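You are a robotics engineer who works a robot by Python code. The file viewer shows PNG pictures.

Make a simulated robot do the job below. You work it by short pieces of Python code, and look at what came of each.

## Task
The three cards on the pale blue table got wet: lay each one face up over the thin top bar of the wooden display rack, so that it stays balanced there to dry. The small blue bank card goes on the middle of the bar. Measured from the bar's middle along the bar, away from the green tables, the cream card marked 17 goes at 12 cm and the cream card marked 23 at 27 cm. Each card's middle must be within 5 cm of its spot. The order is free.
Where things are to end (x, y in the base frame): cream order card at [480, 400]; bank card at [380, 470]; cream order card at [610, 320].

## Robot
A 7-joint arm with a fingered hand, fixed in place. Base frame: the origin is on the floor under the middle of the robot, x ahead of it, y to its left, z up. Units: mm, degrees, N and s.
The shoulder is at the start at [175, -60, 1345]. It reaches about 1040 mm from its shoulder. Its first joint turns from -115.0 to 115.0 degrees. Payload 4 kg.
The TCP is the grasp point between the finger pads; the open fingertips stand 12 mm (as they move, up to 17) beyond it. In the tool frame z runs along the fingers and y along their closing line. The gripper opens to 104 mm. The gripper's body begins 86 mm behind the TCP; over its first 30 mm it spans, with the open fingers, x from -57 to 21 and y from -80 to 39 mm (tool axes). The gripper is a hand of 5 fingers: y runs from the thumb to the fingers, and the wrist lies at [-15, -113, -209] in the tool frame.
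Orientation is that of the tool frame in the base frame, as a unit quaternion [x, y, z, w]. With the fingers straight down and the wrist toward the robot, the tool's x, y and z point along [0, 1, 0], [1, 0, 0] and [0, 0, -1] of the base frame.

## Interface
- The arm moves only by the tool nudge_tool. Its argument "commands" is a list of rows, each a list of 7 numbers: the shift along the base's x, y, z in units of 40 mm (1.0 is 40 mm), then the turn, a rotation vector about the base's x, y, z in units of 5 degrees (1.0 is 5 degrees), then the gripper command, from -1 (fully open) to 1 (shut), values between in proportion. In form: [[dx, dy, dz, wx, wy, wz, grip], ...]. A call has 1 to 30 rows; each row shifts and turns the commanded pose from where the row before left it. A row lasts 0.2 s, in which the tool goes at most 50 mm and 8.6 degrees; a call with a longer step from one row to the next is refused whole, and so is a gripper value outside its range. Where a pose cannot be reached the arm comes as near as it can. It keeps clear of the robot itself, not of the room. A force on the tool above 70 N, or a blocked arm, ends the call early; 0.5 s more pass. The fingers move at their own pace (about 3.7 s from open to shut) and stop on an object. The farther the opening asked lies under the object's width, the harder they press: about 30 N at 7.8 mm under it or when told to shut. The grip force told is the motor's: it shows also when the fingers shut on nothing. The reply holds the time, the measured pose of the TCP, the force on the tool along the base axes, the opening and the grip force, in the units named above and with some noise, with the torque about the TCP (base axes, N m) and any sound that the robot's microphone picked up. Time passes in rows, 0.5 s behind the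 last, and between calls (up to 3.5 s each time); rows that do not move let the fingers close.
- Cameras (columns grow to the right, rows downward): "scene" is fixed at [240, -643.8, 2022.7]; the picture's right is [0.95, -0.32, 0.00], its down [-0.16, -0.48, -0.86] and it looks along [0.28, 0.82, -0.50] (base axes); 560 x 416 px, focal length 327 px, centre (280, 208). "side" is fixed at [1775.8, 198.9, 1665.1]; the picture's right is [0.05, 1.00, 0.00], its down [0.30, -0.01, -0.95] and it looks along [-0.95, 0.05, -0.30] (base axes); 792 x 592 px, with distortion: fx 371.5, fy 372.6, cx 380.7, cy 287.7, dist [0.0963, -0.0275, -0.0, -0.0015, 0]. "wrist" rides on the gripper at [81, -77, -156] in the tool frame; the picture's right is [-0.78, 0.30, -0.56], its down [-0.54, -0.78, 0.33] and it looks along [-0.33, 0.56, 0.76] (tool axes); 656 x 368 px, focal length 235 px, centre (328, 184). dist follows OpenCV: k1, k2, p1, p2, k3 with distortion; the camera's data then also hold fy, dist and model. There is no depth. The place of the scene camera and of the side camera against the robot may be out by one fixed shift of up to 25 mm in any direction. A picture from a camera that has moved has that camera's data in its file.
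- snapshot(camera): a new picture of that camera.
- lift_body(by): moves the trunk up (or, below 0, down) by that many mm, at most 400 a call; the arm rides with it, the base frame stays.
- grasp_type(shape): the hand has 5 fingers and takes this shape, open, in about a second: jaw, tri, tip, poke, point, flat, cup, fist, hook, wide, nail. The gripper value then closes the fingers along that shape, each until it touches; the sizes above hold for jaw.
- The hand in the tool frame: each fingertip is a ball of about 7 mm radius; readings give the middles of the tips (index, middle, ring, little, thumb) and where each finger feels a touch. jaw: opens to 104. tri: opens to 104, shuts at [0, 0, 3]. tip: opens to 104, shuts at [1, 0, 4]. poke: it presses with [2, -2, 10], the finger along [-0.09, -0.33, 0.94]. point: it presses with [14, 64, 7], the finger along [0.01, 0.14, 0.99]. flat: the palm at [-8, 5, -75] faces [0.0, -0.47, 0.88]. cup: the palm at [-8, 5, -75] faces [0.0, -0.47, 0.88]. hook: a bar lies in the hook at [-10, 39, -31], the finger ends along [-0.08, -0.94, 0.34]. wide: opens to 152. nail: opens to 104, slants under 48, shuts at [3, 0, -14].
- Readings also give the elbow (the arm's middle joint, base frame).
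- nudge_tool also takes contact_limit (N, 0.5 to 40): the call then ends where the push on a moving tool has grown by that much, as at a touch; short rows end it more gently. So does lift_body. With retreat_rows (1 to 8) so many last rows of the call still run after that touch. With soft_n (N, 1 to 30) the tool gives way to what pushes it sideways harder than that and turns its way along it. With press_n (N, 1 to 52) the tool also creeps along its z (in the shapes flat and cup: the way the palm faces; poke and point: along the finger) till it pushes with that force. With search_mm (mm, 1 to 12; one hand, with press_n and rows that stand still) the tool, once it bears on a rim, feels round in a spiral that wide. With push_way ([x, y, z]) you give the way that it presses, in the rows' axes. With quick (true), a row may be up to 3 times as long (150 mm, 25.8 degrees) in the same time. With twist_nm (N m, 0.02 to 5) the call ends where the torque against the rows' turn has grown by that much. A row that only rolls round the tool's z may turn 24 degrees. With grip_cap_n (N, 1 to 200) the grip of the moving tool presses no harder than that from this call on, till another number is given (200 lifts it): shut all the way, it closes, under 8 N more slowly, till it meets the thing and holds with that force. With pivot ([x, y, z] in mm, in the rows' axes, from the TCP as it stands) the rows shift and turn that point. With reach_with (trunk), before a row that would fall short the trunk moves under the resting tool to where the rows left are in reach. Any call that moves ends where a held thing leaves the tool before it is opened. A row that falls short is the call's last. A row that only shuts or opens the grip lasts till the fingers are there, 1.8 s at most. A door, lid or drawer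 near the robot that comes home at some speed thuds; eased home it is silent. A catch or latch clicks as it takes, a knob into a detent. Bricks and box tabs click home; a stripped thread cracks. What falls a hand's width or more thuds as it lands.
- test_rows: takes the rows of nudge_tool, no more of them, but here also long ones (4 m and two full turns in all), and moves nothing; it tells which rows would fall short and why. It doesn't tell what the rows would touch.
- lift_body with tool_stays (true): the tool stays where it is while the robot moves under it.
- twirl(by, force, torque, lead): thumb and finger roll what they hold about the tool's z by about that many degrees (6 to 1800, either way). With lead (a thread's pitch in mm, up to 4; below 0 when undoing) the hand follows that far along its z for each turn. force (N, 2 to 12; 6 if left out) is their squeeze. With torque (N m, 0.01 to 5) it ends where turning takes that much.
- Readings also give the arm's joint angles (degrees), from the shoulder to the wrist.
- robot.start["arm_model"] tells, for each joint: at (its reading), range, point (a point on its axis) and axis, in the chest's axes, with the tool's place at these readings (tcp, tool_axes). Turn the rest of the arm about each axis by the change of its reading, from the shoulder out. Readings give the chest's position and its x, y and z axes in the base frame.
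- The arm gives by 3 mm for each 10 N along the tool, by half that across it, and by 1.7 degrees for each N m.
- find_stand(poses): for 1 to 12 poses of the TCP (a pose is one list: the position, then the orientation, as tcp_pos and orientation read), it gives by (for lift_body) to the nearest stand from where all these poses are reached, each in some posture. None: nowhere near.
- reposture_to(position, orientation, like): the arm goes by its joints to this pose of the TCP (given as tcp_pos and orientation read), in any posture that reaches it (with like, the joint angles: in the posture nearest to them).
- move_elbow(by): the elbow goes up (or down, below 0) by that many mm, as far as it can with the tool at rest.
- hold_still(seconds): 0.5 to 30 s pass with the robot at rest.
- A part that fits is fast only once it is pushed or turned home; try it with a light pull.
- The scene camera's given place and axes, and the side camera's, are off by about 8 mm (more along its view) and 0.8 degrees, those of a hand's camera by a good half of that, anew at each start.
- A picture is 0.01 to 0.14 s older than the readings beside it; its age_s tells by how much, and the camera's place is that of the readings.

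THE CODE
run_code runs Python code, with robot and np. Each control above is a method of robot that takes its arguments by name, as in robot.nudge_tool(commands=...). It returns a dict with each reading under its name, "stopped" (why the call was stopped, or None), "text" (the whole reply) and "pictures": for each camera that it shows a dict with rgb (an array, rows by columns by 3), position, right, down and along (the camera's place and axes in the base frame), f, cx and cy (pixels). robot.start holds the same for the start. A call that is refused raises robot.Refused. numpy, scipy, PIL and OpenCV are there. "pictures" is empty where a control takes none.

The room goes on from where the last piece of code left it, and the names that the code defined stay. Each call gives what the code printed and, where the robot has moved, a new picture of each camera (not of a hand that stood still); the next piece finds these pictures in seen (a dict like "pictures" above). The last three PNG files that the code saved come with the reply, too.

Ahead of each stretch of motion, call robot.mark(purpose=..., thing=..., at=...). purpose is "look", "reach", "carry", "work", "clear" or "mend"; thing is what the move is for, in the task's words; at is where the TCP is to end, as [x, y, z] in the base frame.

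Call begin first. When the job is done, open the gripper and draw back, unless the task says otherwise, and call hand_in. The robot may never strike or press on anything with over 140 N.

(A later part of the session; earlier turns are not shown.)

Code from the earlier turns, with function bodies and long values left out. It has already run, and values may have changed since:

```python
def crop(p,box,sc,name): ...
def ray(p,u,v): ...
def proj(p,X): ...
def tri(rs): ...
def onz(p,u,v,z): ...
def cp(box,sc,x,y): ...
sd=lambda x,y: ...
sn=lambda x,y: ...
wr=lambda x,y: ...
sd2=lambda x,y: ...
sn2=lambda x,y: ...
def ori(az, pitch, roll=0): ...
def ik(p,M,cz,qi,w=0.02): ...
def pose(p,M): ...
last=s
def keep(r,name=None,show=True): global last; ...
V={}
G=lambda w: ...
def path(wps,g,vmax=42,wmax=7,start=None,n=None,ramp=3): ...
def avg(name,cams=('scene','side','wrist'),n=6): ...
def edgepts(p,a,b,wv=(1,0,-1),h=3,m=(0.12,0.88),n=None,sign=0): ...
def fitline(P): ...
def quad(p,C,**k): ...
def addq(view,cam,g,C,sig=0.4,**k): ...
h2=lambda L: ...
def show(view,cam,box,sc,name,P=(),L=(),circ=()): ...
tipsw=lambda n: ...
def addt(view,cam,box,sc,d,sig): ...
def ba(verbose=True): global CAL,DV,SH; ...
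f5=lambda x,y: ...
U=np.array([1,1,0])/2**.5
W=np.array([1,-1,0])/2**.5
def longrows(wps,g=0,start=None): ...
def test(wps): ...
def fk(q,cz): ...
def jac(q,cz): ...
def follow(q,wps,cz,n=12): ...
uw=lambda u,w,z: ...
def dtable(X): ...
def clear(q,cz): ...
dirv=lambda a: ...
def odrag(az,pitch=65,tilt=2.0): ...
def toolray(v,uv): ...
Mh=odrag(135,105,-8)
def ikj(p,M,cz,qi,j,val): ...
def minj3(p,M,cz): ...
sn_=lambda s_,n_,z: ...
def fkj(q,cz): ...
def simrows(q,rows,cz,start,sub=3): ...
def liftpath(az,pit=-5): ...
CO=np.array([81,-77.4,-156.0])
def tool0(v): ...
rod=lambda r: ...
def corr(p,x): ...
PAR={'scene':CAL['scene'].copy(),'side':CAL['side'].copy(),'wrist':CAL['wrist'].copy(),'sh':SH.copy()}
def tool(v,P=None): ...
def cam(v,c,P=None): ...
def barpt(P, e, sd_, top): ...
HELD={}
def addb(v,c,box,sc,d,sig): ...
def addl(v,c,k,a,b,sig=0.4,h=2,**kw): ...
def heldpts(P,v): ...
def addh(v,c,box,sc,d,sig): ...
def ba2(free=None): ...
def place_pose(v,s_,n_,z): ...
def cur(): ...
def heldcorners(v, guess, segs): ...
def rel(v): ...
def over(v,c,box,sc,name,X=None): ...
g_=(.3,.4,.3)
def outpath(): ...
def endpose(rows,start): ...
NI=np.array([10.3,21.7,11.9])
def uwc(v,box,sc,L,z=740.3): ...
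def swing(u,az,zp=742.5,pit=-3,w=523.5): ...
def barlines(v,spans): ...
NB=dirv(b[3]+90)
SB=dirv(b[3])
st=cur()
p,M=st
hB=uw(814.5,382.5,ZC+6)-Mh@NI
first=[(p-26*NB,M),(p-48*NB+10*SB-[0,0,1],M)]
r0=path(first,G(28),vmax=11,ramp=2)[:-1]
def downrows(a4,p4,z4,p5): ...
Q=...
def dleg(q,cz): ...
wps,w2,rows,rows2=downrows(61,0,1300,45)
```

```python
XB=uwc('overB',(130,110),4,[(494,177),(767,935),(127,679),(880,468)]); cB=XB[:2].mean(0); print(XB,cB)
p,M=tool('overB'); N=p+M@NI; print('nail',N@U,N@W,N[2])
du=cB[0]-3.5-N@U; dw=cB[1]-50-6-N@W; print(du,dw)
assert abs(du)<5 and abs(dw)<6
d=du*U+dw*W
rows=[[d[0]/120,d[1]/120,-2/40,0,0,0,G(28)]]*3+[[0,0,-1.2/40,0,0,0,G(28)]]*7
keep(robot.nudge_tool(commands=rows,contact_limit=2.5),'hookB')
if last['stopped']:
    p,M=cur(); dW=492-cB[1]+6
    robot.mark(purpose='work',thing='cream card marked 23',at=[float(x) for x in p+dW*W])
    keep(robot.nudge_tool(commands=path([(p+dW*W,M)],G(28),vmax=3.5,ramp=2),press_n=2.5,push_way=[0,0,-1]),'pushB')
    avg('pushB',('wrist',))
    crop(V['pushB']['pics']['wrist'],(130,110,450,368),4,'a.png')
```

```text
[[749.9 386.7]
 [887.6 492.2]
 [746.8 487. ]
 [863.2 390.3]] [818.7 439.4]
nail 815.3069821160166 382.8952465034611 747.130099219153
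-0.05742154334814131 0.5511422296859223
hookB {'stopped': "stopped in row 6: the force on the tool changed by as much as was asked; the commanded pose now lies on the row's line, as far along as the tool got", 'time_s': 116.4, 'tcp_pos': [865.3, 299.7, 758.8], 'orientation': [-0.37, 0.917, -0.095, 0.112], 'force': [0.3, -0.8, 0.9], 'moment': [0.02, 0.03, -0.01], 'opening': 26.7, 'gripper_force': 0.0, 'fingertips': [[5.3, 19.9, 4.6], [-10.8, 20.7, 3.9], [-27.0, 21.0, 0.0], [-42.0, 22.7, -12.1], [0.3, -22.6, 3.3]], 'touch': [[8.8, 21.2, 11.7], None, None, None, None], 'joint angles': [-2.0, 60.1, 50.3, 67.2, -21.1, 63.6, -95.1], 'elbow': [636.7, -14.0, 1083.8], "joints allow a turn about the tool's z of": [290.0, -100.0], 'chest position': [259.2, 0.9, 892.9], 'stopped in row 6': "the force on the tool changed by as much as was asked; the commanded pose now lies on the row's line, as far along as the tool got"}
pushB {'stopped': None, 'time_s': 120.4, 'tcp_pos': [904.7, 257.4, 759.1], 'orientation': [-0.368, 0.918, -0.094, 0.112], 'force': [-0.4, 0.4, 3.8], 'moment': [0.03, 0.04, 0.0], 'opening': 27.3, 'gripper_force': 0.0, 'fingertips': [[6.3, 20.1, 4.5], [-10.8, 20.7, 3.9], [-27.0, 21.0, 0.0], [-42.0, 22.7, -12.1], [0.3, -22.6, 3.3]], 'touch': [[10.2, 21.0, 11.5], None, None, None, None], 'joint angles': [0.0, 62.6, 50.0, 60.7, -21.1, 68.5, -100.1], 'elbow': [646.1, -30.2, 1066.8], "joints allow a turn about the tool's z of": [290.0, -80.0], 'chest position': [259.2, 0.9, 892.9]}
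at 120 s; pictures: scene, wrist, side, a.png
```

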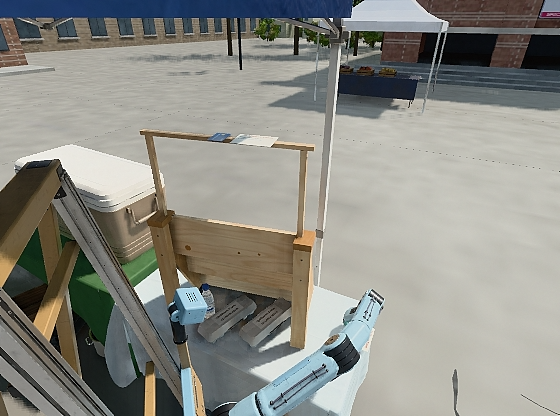

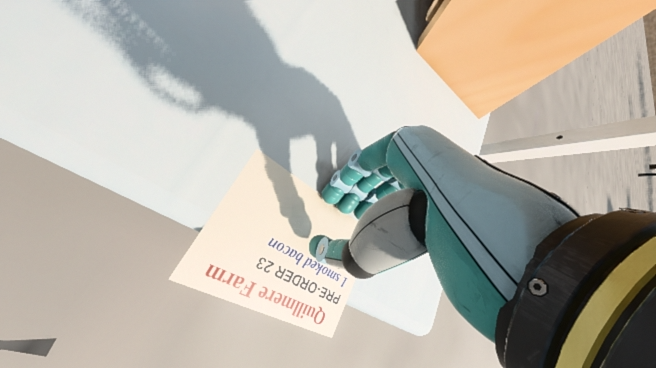

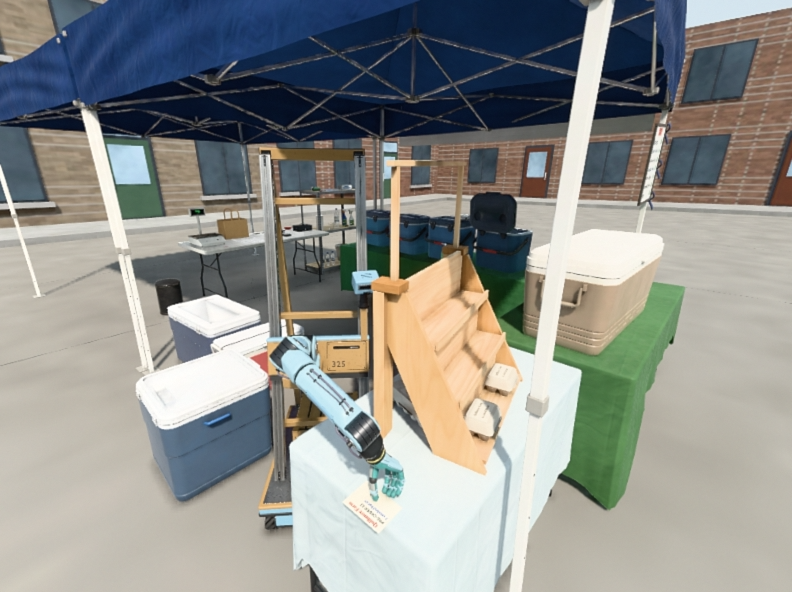

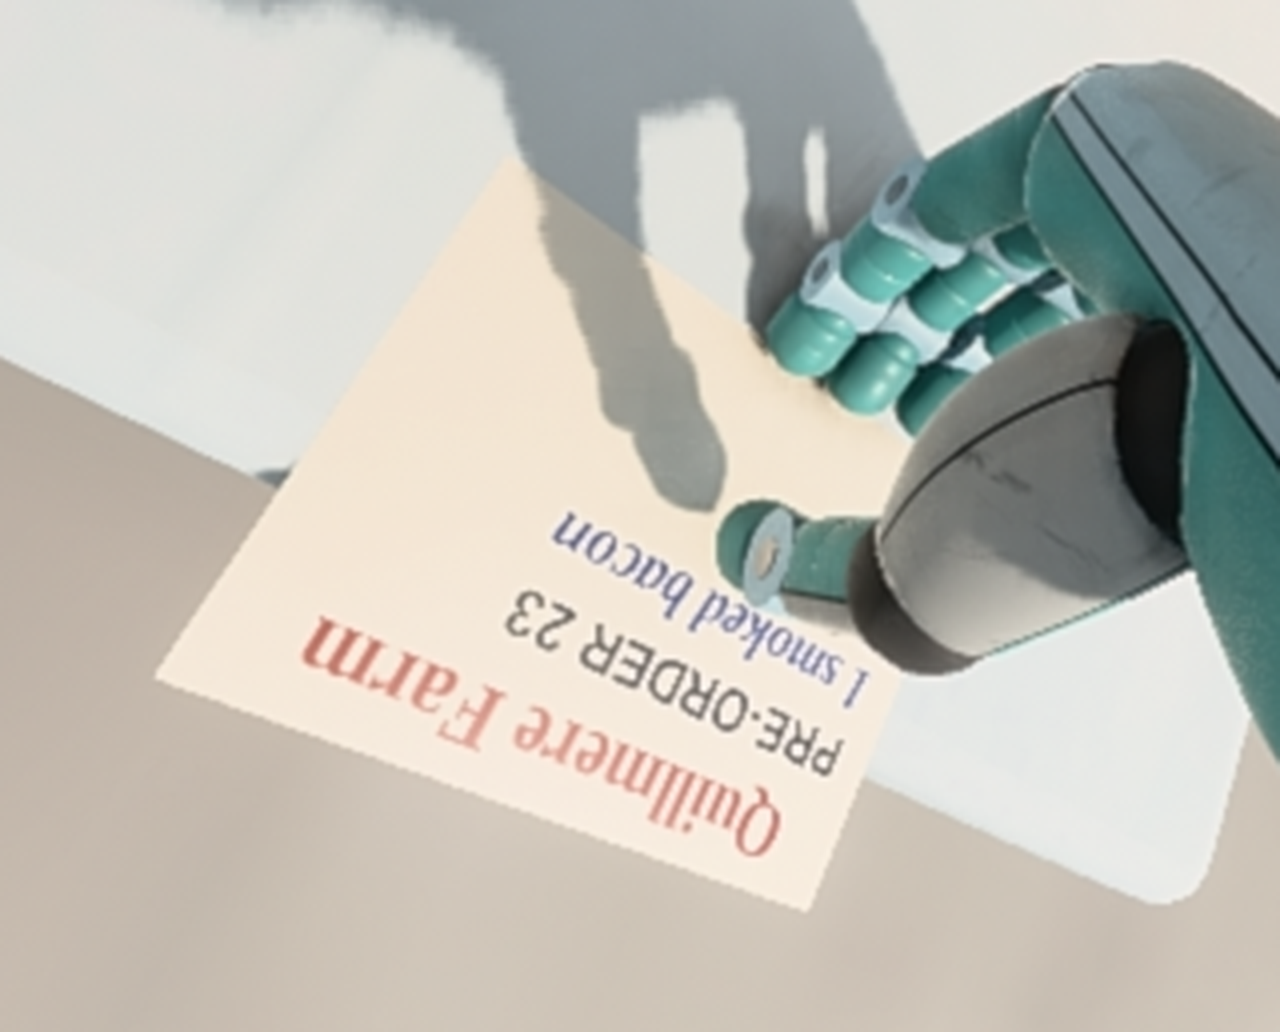

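```python
XB=uwc('pushB',(130,110),4,[(510,153),(808,913),(154,677)]); cB=XB[:2].mean(0); print(XB,cB)
wps,fin=swing(XB[2,0]+24,94,w=524.8)
wps[2]=(uw(788,545,793),ori(110,60))
rows=path(wps,G(28),vmax=22,wmax=7.5)
t=robot.test_rows(commands=rows)['text']; print(len(rows),t[:100])
Q,e=simrows(last['joint angles'],rows+path([fin],0,start=wps[-1]),893,cur()); cl=[clear(q,893) for q in Q]; print(Q[-1],e,cl)
assert 'every row' in t and min(cl)>110 and cB[1]>488
robot.mark(purpose='reach',thing='cream card marked 23',at=[float(x) for x in fin[0]])
keep(robot.nudge_tool(commands=rows),'preB')
avg('preB',('wrist',))
print(wps[-1][0],cur()[0],clear(np.array(last['joint angles']),894))
crop(V['preB']['pics']['wrist'],(170,110,450,310),5,'a.png')
```

```text
[[747.6 440.2]
 [888.1 541.3]
 [747.4 540.8]] [817.8 490.8]
18 every row is in reach
fingertips at the last pose, as now bent (base frame): [[914.0, 132.0, 761.0],
[  25.4  112.5   86.4   55.5   29.4   80.1 -122.3] 0.0005069858447474284 [193, 203, 208, 208, 211, 217, 223, 228, 228, 224, 219, 213, 206, 199, 193, 175, 160, 151, 145, 133, 127]
preB {'stopped': None, 'time_s': 124.5, 'tcp_pos': [920.6, 130.2, 740.7], 'orientation': [-0.039, 0.687, 0.726, -0.01], 'force': [0.3, 0.6, 0.3], 'moment': [0.0, -0.02, -0.05], 'opening': 27.8, 'gripper_force': 0.1, 'fingertips': [[5.9, 21.8, 4.2], [-10.8, 20.7, 3.9], [-27.0, 21.0, 0.0], [-42.0, 22.7, -12.1], [0.3, -22.6, 3.3]], 'joint angles': [28.5, 111.7, 85.2, 54.6, 29.4, 83.5, -120.6], 'elbow': [620.8, -207.0, 730.3], "joints allow a turn about the tool's z of": [0.0, -40.0], 'chest position': [259.2, -1.1, 892.6]}
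[919.7 129.4 742.5] [919.7 129.9 740.3] 150
at 124 s; pictures: scene, wrist, side, a.png
```

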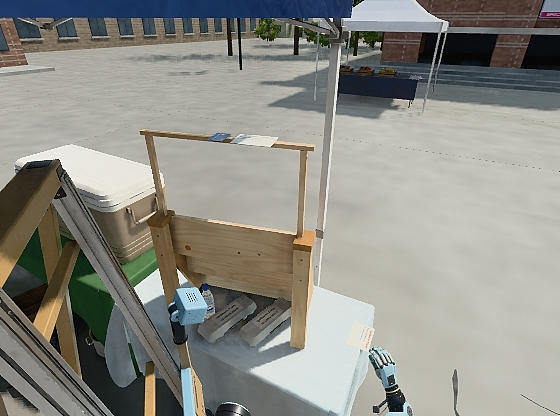

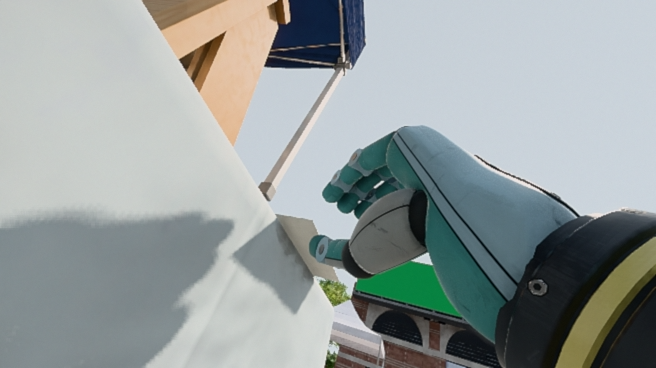

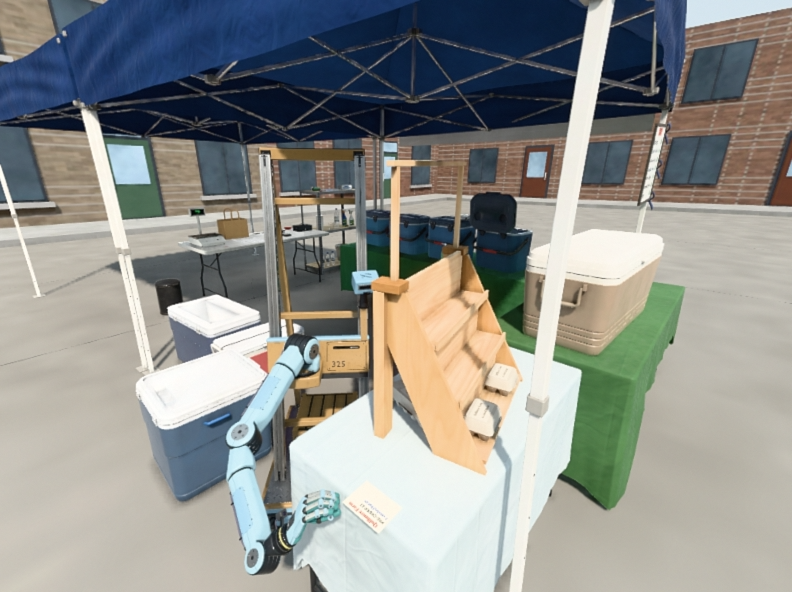

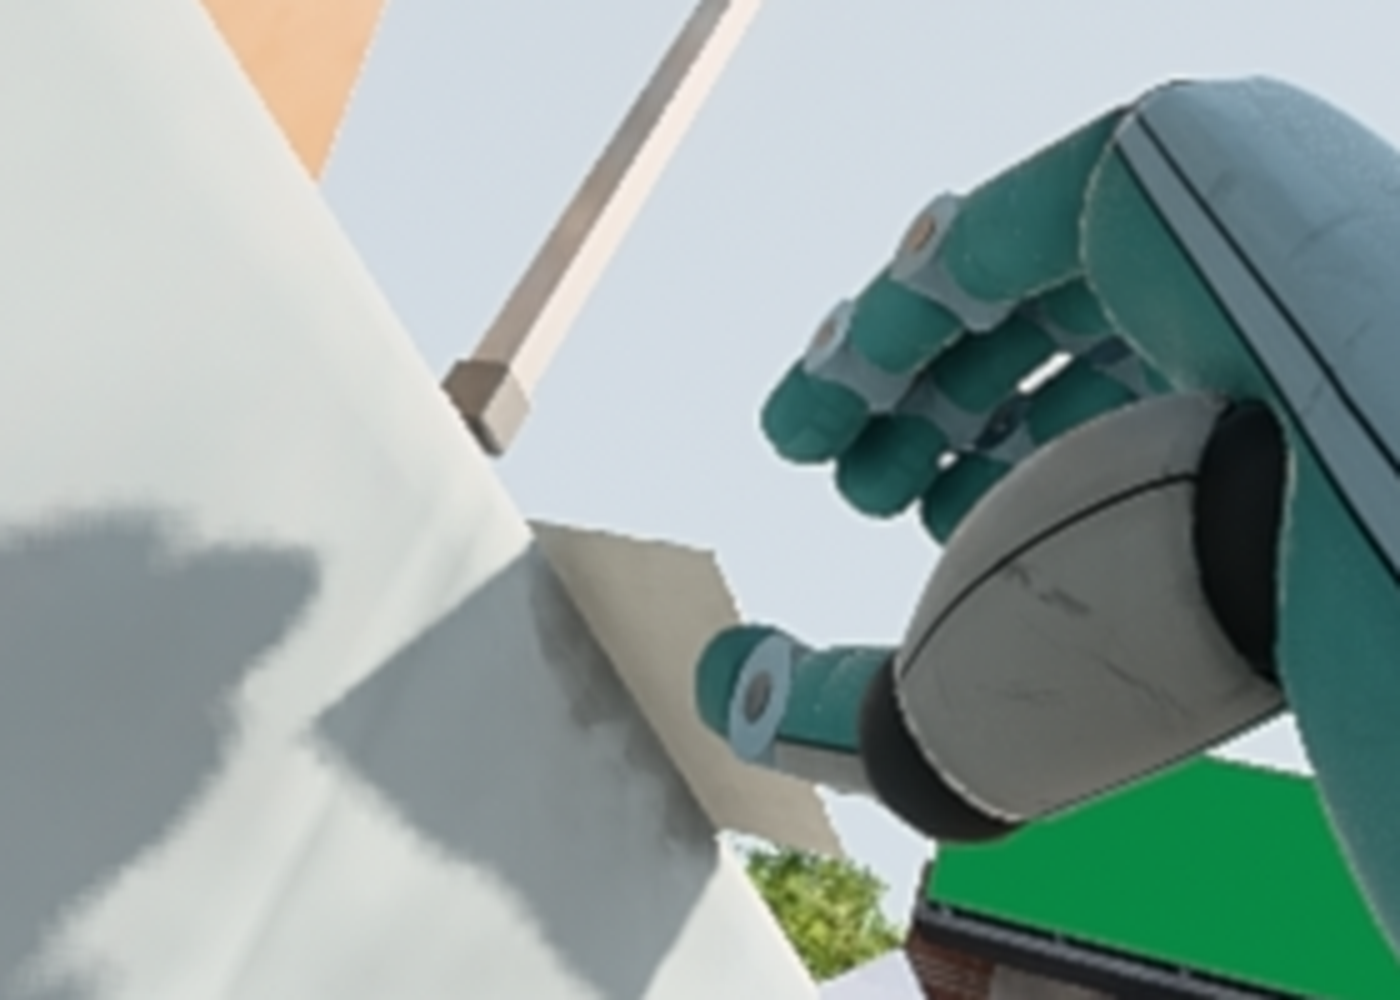

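```python
X=uwc('preB',(170,110),5,[(712,551)]); print(X)
if np.abs(X[0]-XB[2]).max()<5:
    rows=path([fin],G(28),vmax=12,ramp=2,start=((wps[-1][0]+cur()[0])/2,wps[-1][1]))
    keep(robot.nudge_tool(commands=rows),'inB')
    p,M=cur(); print(p@U,p@W,p[2])
    if not last['stopped'] and 'touch' not in last and np.linalg.norm(last['force'])<2.5:
        keep(robot.nudge_tool(commands=[[0,0,0,0,0,0,1]]*2,grip_cap_n=10),'gripB')
        avg('gripB')
        crop(V['gripB']['pics']['wrist'],(230,150,420,310),7,'a.png')
        show('gripB','side',(310,465,420,545),11,'b.png')
```

```text
[[748.8 540.1]]
inB {'stopped': None, 'time_s': 126.6, 'tcp_pos': [917.7, 175.5, 742.2], 'orientation': [-0.039, 0.687, 0.726, -0.01], 'force': [0.0, 0.0, -0.4], 'moment': [0.01, 0.0, 0.02], 'opening': 27.8, 'gripper_force': 0.1, 'fingertips': [[5.9, 21.8, 4.2], [-10.8, 20.7, 3.9], [-27.0, 21.0, 0.0], [-42.0, 22.7, -12.1], [0.3, -22.6, 3.3]], 'joint angles': [25.3, 112.1, 85.9, 55.5, 29.9, 80.4, -123.0], 'elbow': [628.7, -191.1, 731.8], "joints allow a turn about the tool's z of": [0.0, -50.0], 'chest position': [259.2, -1.0, 892.6]}
772.1494903704134 524.69227028701 741.8922224245716
gripB {'stopped': None, 'time_s': 128.4, 'tcp_pos': [917.8, 175.3, 742.3], 'orientation': [-0.039, 0.687, 0.726, -0.01], 'force': [-0.9, -0.6, 1.3], 'mean force': [-0.1, -0.09, 0.02], 'moment': [0.01, -0.03, 0.0], 'opening': 0.0, 'gripper_force': 10.2, 'fingertips': [[6.2, 6.2, 4.3], [-9.9, 3.5, 4.7], [-27.4, -0.7, 0.0], [-43.3, 0.9, -11.2], [0.9, -6.3, 2.9]], 'touch': [[6.1, -0.3, 4.2], [-10.5, -2.6, 4.3], [-24.7, -5.5, 1.8], None, [0.0, -0.8, 2.2]], 'joint angles': [25.3, 112.1, 85.9, 55.5, 29.9, 80.4, -123.0], 'elbow': [628.7, -191.1, 731.8], "joints allow a turn about the tool's z of": [0.0, -50.0], 'chest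 position': [259.2, -1.0, 892.6]}
at 128 s; pictures: scene, wrist, side, a.png, b.png
```

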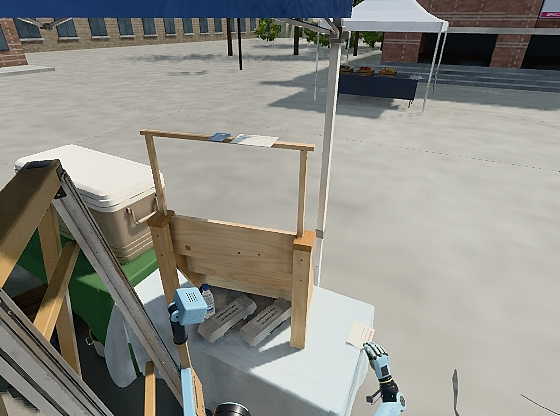

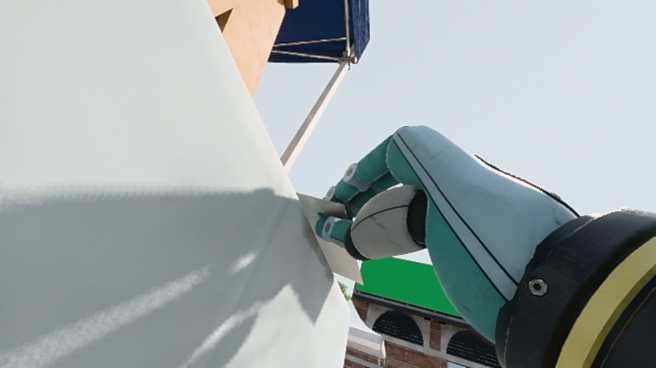

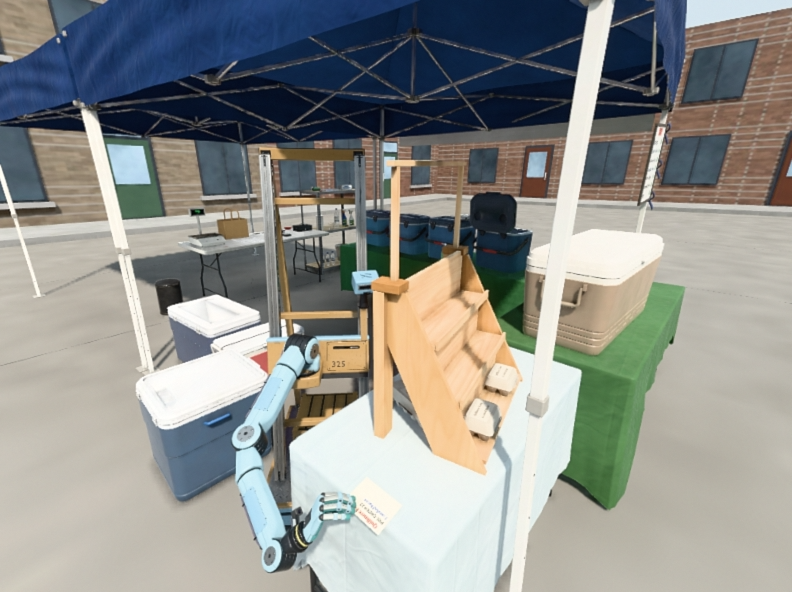

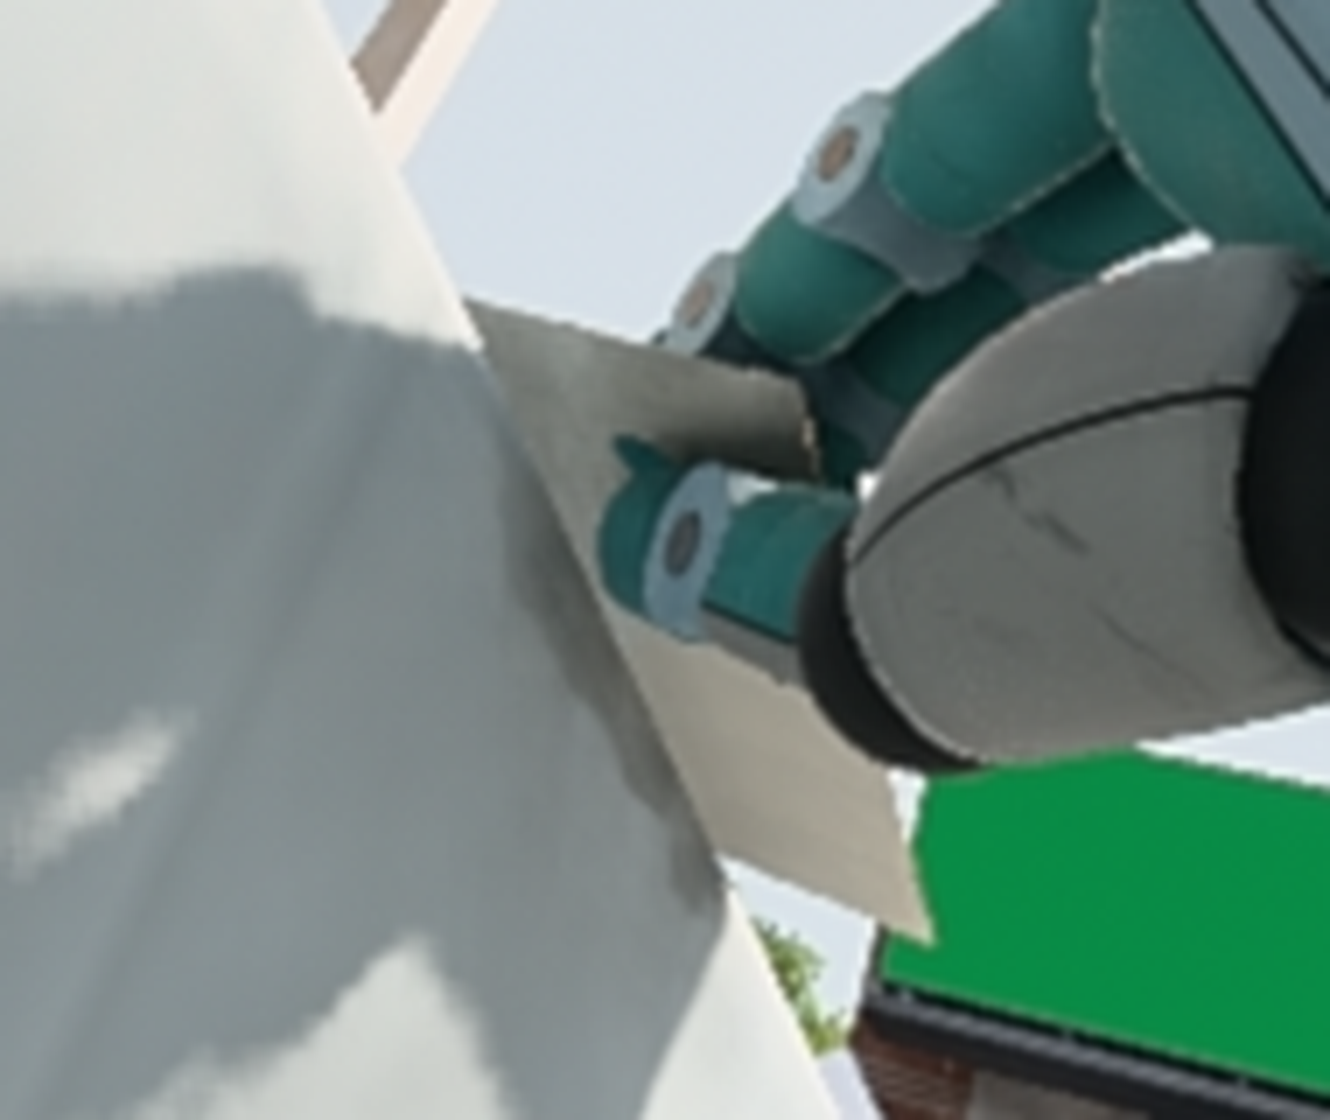

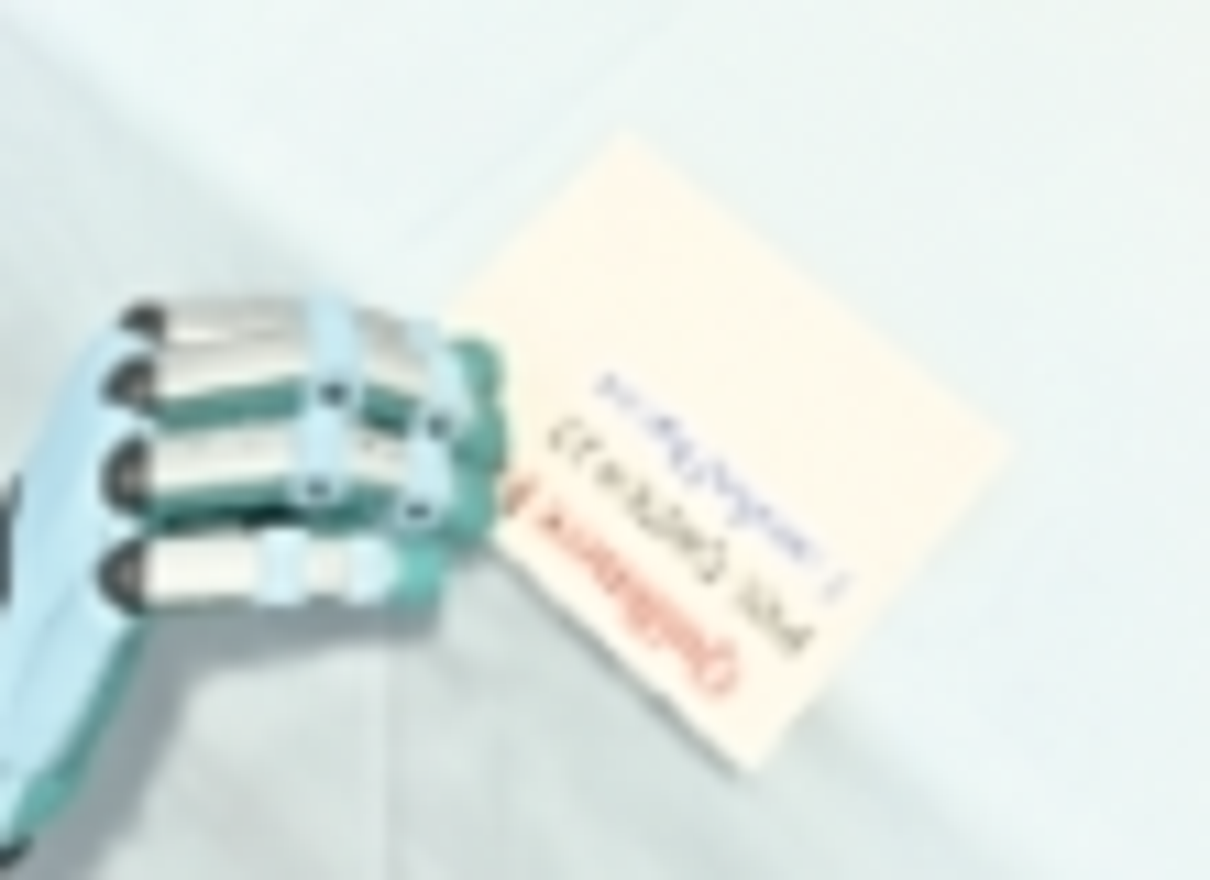

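```python
st=cur();p,M=st
PAR['h_b']=np.array([-12,1,56,-3,41,10.]); fin_b=[place_pose('b',450,570,1700),place_pose('b',344,605,1690),place_pose('b',344,607,1672)]; del PAR['h_b']
fin_b.append((fin_b[-1][0]-45*NB,fin_b[-1][1]))
for x1,y1,a1 in ((850,120,72),(850,120,80)):
  for x2,a2 in ((785,59),(785,52),(790,64)):
    for a3 in (24,32):
        wps=[(p+[0,0,22]+2*W,M),(p+[0,0,90]-5*U,ori(92,-2,-2)),((x1,y1,1050),ori(a1,0,-4)),((x2,90,1360),ori(a2,1,-5)),(sn_(500,485,1620),ori(a3,2,-8))]
        rows=path(wps,1,vmax=40,wmax=6,ramp=5); rows2=path(fin_b,1,start=wps[-1])
        Q,e=simrows(last['joint angles'],rows+rows2,894,st)
        print(x1,y1,a1,x2,a2,a3,len(rows),Q[len(rows)-1],Q[-1],'len',np.abs(np.diff(Q,axis=0)).sum().round(),'maxstep',np.abs(np.diff(Q,axis=0)).max().round(),'J3max',Q[:,2].max().round(),round(e,1),min(clear(q,895) for q in Q[:20]),robot.test_rows(commands=rows)['text'][:12],robot.test_rows(commands=longrows(wps+fin_b))['text'][:22].replace('\n',' '))
```

```text
850 120 72 785 59 24 28 [  44.2   41.9  145.    77.8   51.   -42.9 -129.3] [  30.    19.1  135.    66.5   48.9  -57.  -125.7] len 641.0 maxstep 10.0 J3max 146.0 0.0 127 every row is every row is in reach 
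850 120 72 785 59 32 28 [  46.9   42.9  144.5   76.7   59.3  -33.6 -130.8] [  34.8   17.6  136.    66.5   51.2  -55.2 -123.9] len 634.0 maxstep 10.0 J3max 145.0 0.0 127 every row is every row is in reach 
850 120 72 785 52 24 28 [  41.5   43.1  146.    77.8   49.9  -44.7 -131.5] [  26.9   20.1  134.5   66.5   47.3  -58.2 -127. ] len 647.0 maxstep 10.0 J3max 147.0 0.0 127 every row is every row is in reach 
850 120 72 785 52 32 28 [  42.2   45.1  146.6   76.7   57.4  -37.4 -134.8] [  29.4   19.3  134.9   66.5   48.6  -57.2 -125.9] len 644.0 maxstep 10.0 J3max 147.0 0.0 127 every row is every row is in reach 
850 120 72 790 64 24 28 [  48.1   40.   143.7   77.8   52.5  -40.1 -125.9] [  34.4   17.7  135.9   66.5   51.   -55.3 -124. ] len 652.0 maxstep 10.0 J3max 144.0 0.0 127 every row is every row is in reach 
850 120 72 790 64 32 28 [  52.    40.4  142.5   76.7   60.9  -29.5 -126.3] [  40.4   16.1  137.7   66.5   53.6  -53.2 -122. ] len 627.0 maxstep 9.0 J3max 142.0 0.0 127 every row is every row is in reach 
850 120 80 785 59 24 28 [  45.1   41.5  144.7   77.8   51.3  -42.3 -128.5] [  31.    18.8  135.1   66.5   49.4  -56.6 -125.3] len 626.0 maxstep 10.0 J3max 146.0 0.0 127 every row is every row is in reach 
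850 120 80 785 59 32 28 [  47.9   42.4  144.1   76.7   59.6  -32.8 -129.9] [  35.9   17.3  136.3   66.5   51.7  -54.8 -123.5] len 617.0 maxstep 10.0 J3max 144.0 0.0 127 every row is every row is in reach 
850 120 80 785 52 24 28 [  41.5   43.1  146.    77.8   49.9  -44.7 -131.5] [  26.9   20.1  134.5   66.5   47.3  -58.2 -127. ] len 638.0 maxstep 10.0 J3max 147.0 0.0 127 every row is every row is in reach 
850 120 80 785 52 32 28 [  42.2   45.1  146.6   76.7   57.4  -37.4 -134.8] [  29.4   19.3  134.9   66.5   48.6  -57.2 -125.9] len 636.0 maxstep 10.0 J3max 147.0 0.0 127 every row is every row is in reach 
850 120 80 790 64 24 28 [  48.9   39.7  143.5   77.8   52.8  -39.6 -125.3] [  35.2   17.5  136.1   66.5   51.4  -55.  -123.7] len 628.0 maxstep 10.0 J3max 144.0 0.0 127 every row is every row is in reach 
850 120 80 790 64 32 28 [  52.8   40.   142.2   76.7   61.1  -28.9 -125.6] [  41.4   15.9  138.    66.5   54.   -52.9 -121.7] len 599.0 maxstep 9.0 J3max 142.0 0.0 127 every row is every row is in reach
at 128 s; pictures: scene, wrist, side
```

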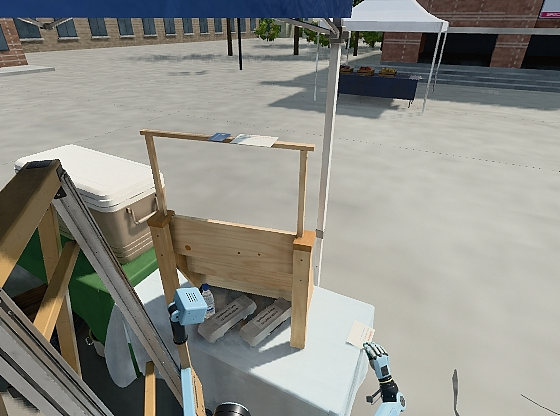

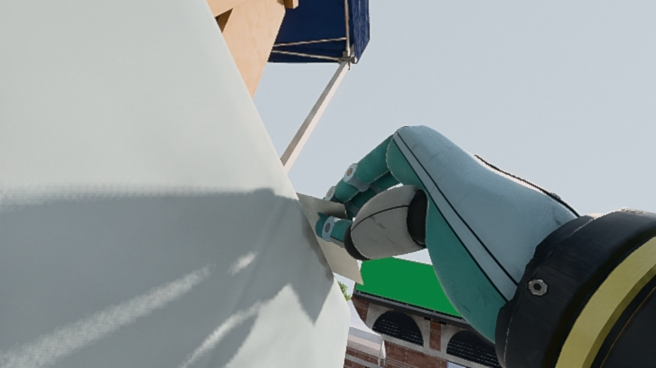

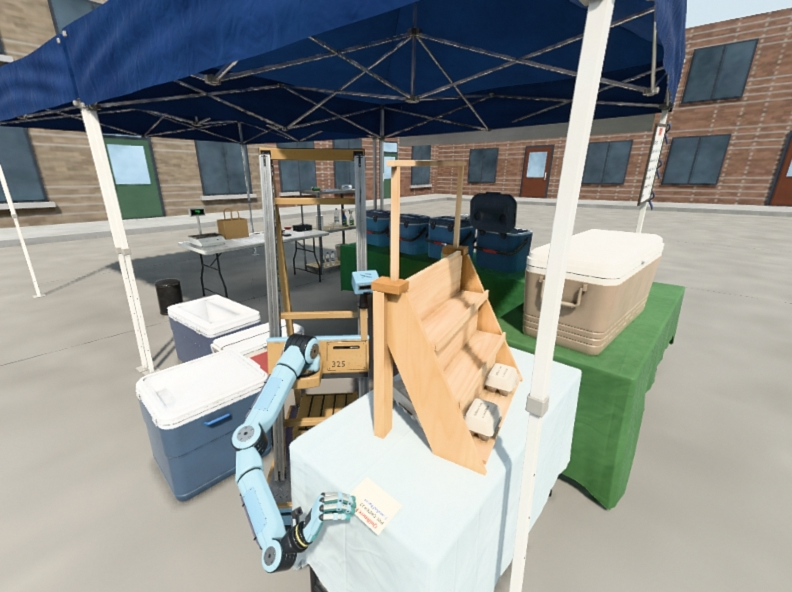

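```python
wps=[(p+[0,0,22]+2*W,M),(p+[0,0,90]-5*U,ori(92,-2,-2)),((850,120,1050),ori(80,0,-4)),((790,90,1360),ori(62,1,-5)),(sn_(500,485,1620),ori(30,2,-8))]
rows=path(wps,1,vmax=40,wmax=6,ramp=5)
assert 'every row' in robot.test_rows(commands=rows)['text']
robot.mark(purpose='carry',thing='cream card marked 23',at=[float(x) for x in fin_b[2][0]])
keep(robot.nudge_tool(commands=rows),'viaB')
avg('viaB')
show('viaB','wrist',(210,150,400,310),7,'a.png')
show('viaB','side',(285,155,375,210),14,'b.png')
show('viaB','scene',(328,158,398,205),18,'c.png')
```

```text
viaB {'stopped': None, 'time_s': 135.0, 'tcp_pos': [684.9, 136.7, 1619.9], 'orientation': [0.316, 0.647, 0.576, 0.387], 'force': [0.1, -1.3, 0.2], 'moment': [0.0, -0.03, 0.02], 'opening': 0.0, 'gripper_force': 9.6, 'fingertips': [[5.8, 4.4, 3.9], [-10.5, 2.8, 3.5], [-28.5, -1.5, -0.2], [-43.3, 0.9, -11.2], [-0.1, -7.0, 3.5]], 'touch': [[6.4, 0.7, 3.8], [-10.3, -3.3, 5.0], [-25.1, -6.2, 1.0], None, [-0.5, -0.9, 2.8]], 'joint angles': [51.9, 39.6, 142.7, 76.6, 59.3, -31.6, -125.7], 'elbow': [428.2, -235.1, 1241.2], "joints allow a turn about the tool's z of": [110.0, -10.0], 'chest position': [258.9, -1.0, 892.7]}
at 135 s; pictures: scene, wrist, side, a.png, b.png, c.png
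```

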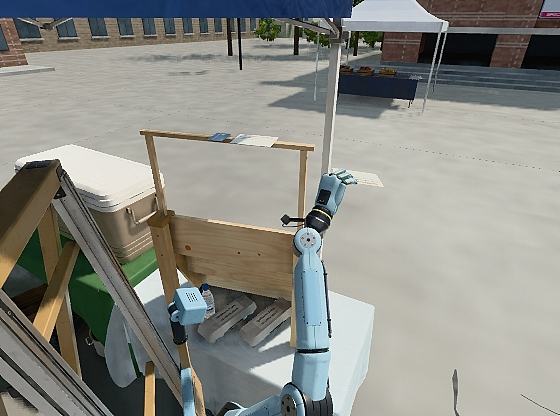

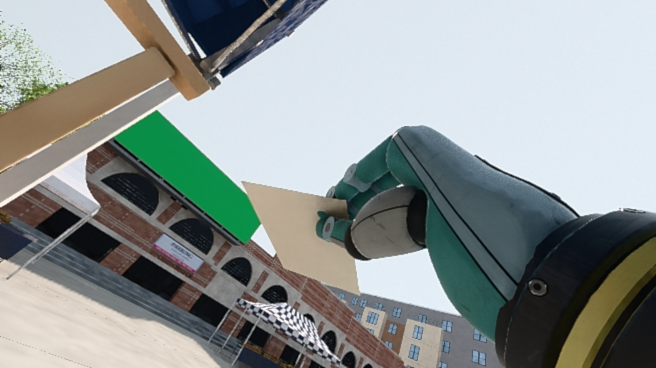

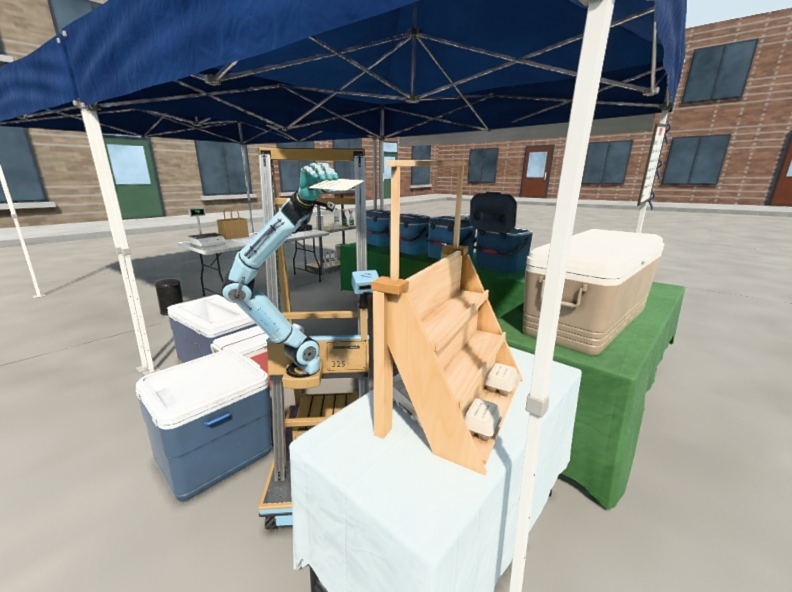

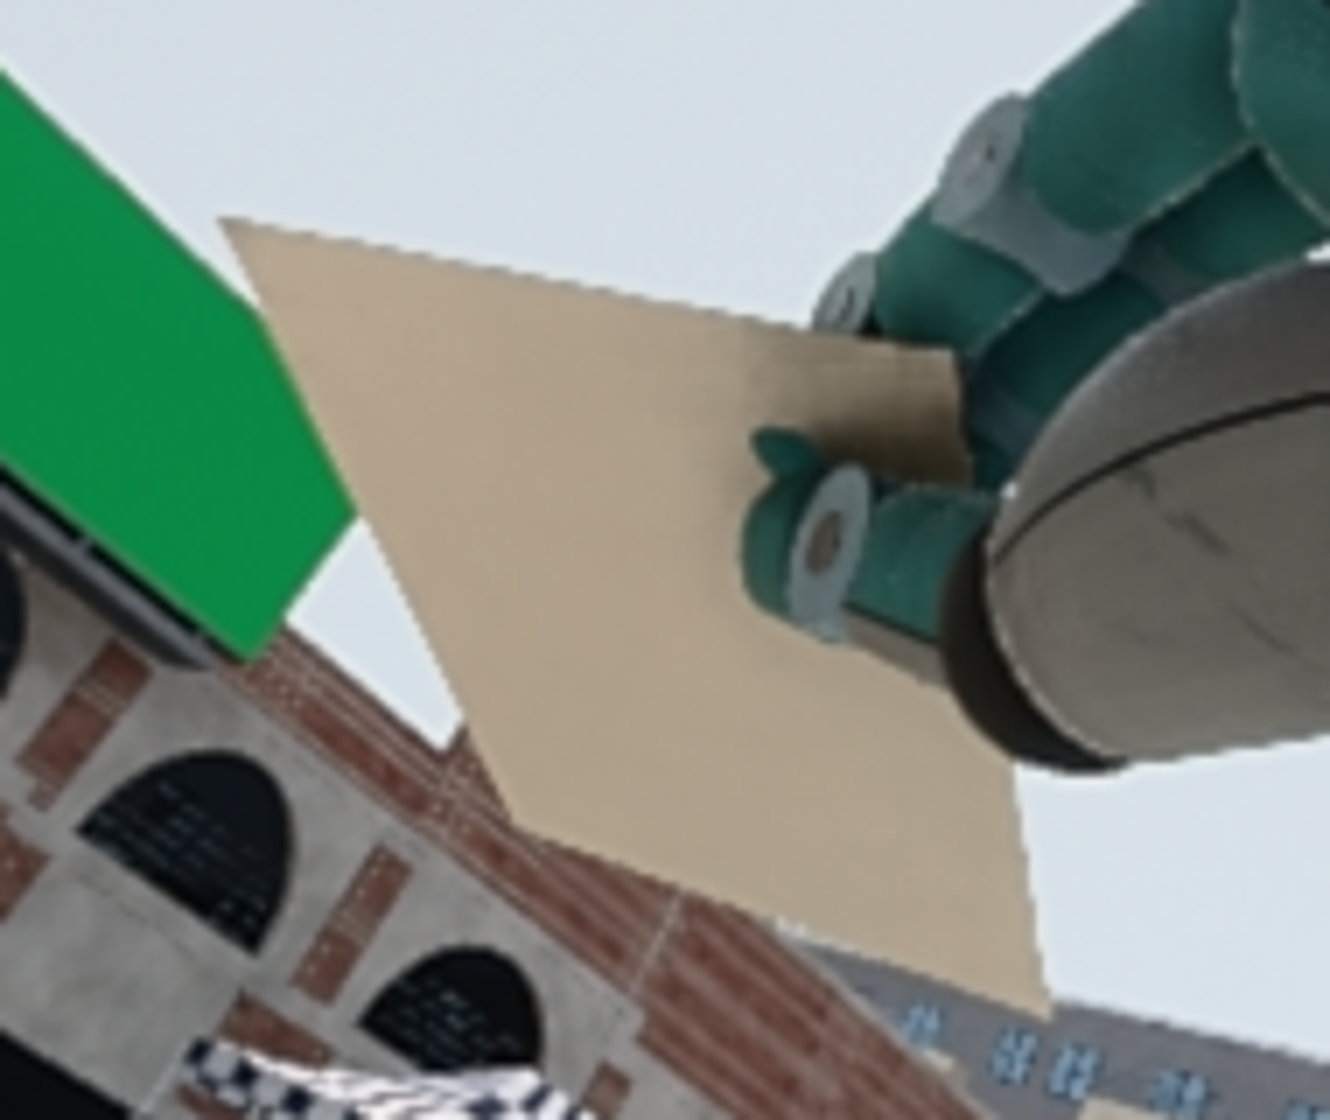

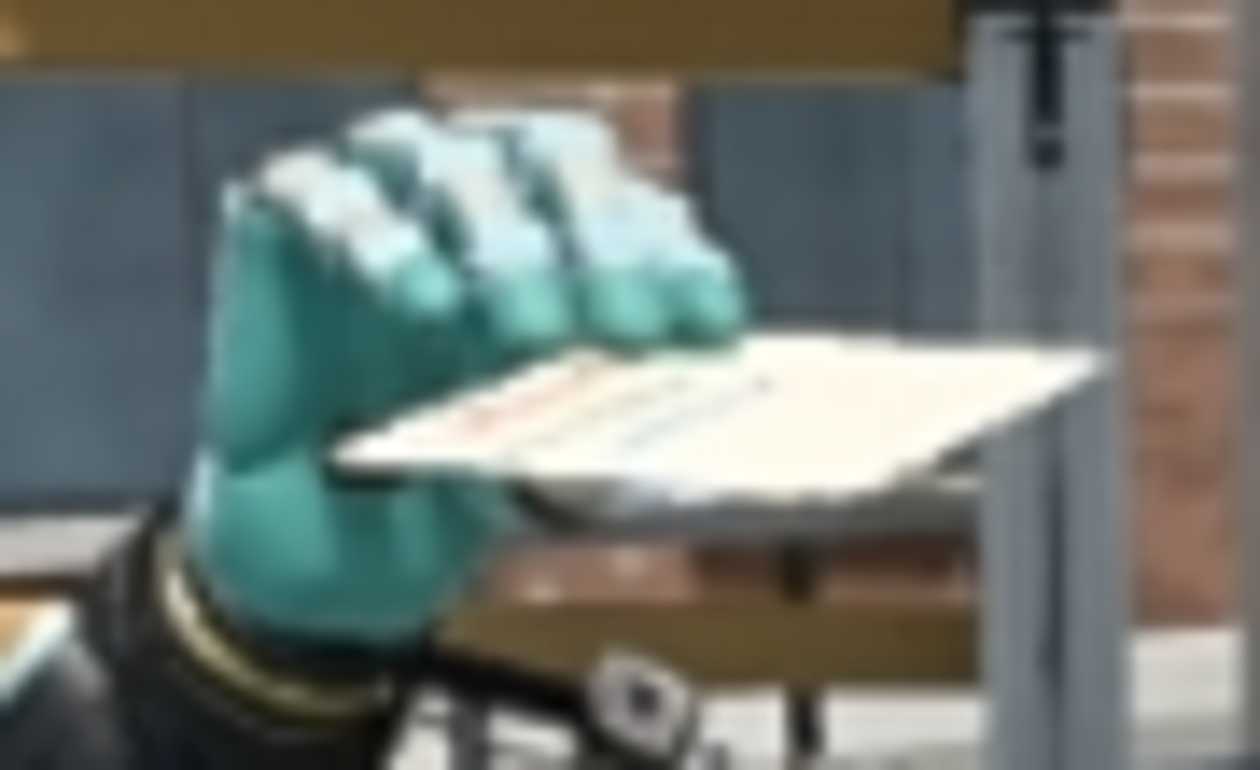

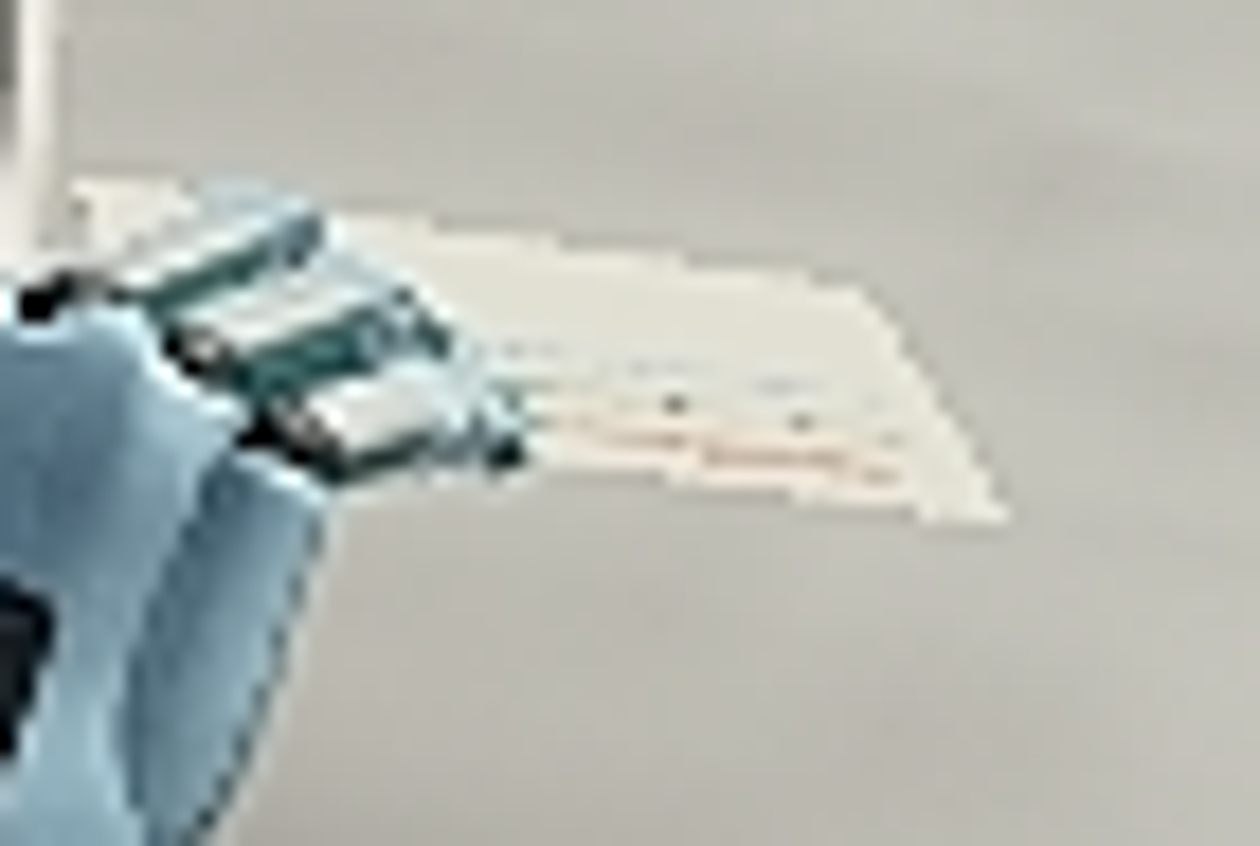

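```python
barlines('viaB',[((-1,1),150,185,g_),((1,0),112,138,g_)])
HELD['viaB']=dict(size=(140,100),touch=(-0.3,-1.0,3.3)); PAR['h_viaB']=np.array([-12,-2,56,0,41,12.])
addh('viaB','wrist',(210,150),7,{1:(216,215),2:(516,824),3:(1053,1023),4:(953,351)},0.4)
addh('viaB','side',(285,155),14,{1:(1115,354),2:(830,510),3:(322,462)},0.8)
addh('viaB','scene',(328,158),18,{1:(66,175),2:(858,287),3:(1019,527)},0.5)
ba2(lambda k:k in('h_viaB','dv_viaB'))
X=rel('viaB')
wps=[place_pose('viaB',490,545,1682),place_pose('viaB',410,585,1702),place_pose('viaB',342,606,1688)]
rows=path(wps,1,vmax=26,wmax=4,ramp=4)
t=robot.test_rows(commands=rows)['text'];print(len(rows),t)
Q,e=simrows(last['joint angles'],rows,893,cur()); print(Q[-1],e)
for i in range(1,len(rows)+1):
    p,M=endpose(rows[:i],cur()); Y=p+heldpts(PAR,'viaB')@M.T; print(round((Y@SB).min()),round((Y@NB).max()),round(Y[:,2].min()),'cam n',round((p+M@CO)@NB))
```

```text
viaB wrist (-1, 1) line rms 0.04 shift [0.8, 0.7]
viaB wrist (1, 0) line rms 0.06 shift [1.3, 1.3]
rms 0.72 [(('hi', 'wrist', 'A2'), 2.4), (('pushA1', 'wrist', 'B1'), 2.8), (('start', 'wrist', 4), 2.8), (('overA', 'side', 2), 2.3), (('aboveb', 'wrist', (-1, 1), 'line'), 4.5), (('aboveb', 'wrist', (1, 0), 'line'), 4.0), (('viab', 'wrist', 'h', 2), 2.3), (('viab', 'wrist', 'h', 3), 3.0), (('viab', 'side', 'h', 4), 2.6)]
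h_viaB [-11.64, -7.57, 55.2, 0.14, 40.29, 13.33] +- [0.3 0.2 0.5 0.3 0.2 0.2]
corners s [386.6 522.  544.4 409. ] n [ -44.3  -13.9 -111.3 -141.7] z [-52.5 -71.  -66.9 -48.4] centre [ 738.2  152.6 1611.9] off n -77.8 dv [ 0.2 -0.  -0.6  0.  -0.  -0. ]
14 every row is in reach
fingertips at the last pose, as now bent (base frame): [[560.0, 328.0, 1692.0], [565.0, 311.0, 1693.0], [567.0, 293.0, 1693.0], [559.0, 276.0, 1697.0], [563.0, 320.0, 1682.0]]
[  34.2    8.1  116.4   58.2   57.7  -39.8 -115. ] 0.001408500473265643
457 592 1607 cam n 379
454 592 1619 cam n 385
447 592 1636 cam n 396
438 593 1657 cam n 411
427 594 1674 cam n 428
412 599 1686 cam n 442
392 610 1693 cam n 452
371 620 1698 cam n 463
350 631 1702 cam n 473
328 640 1701 cam n 482
305 647 1698 cam n 490
289 652 1694 cam n 495
277 655 1690 cam n 497
272 656 1688 cam n 499
at 135 s; pictures: scene, wrist, side
```

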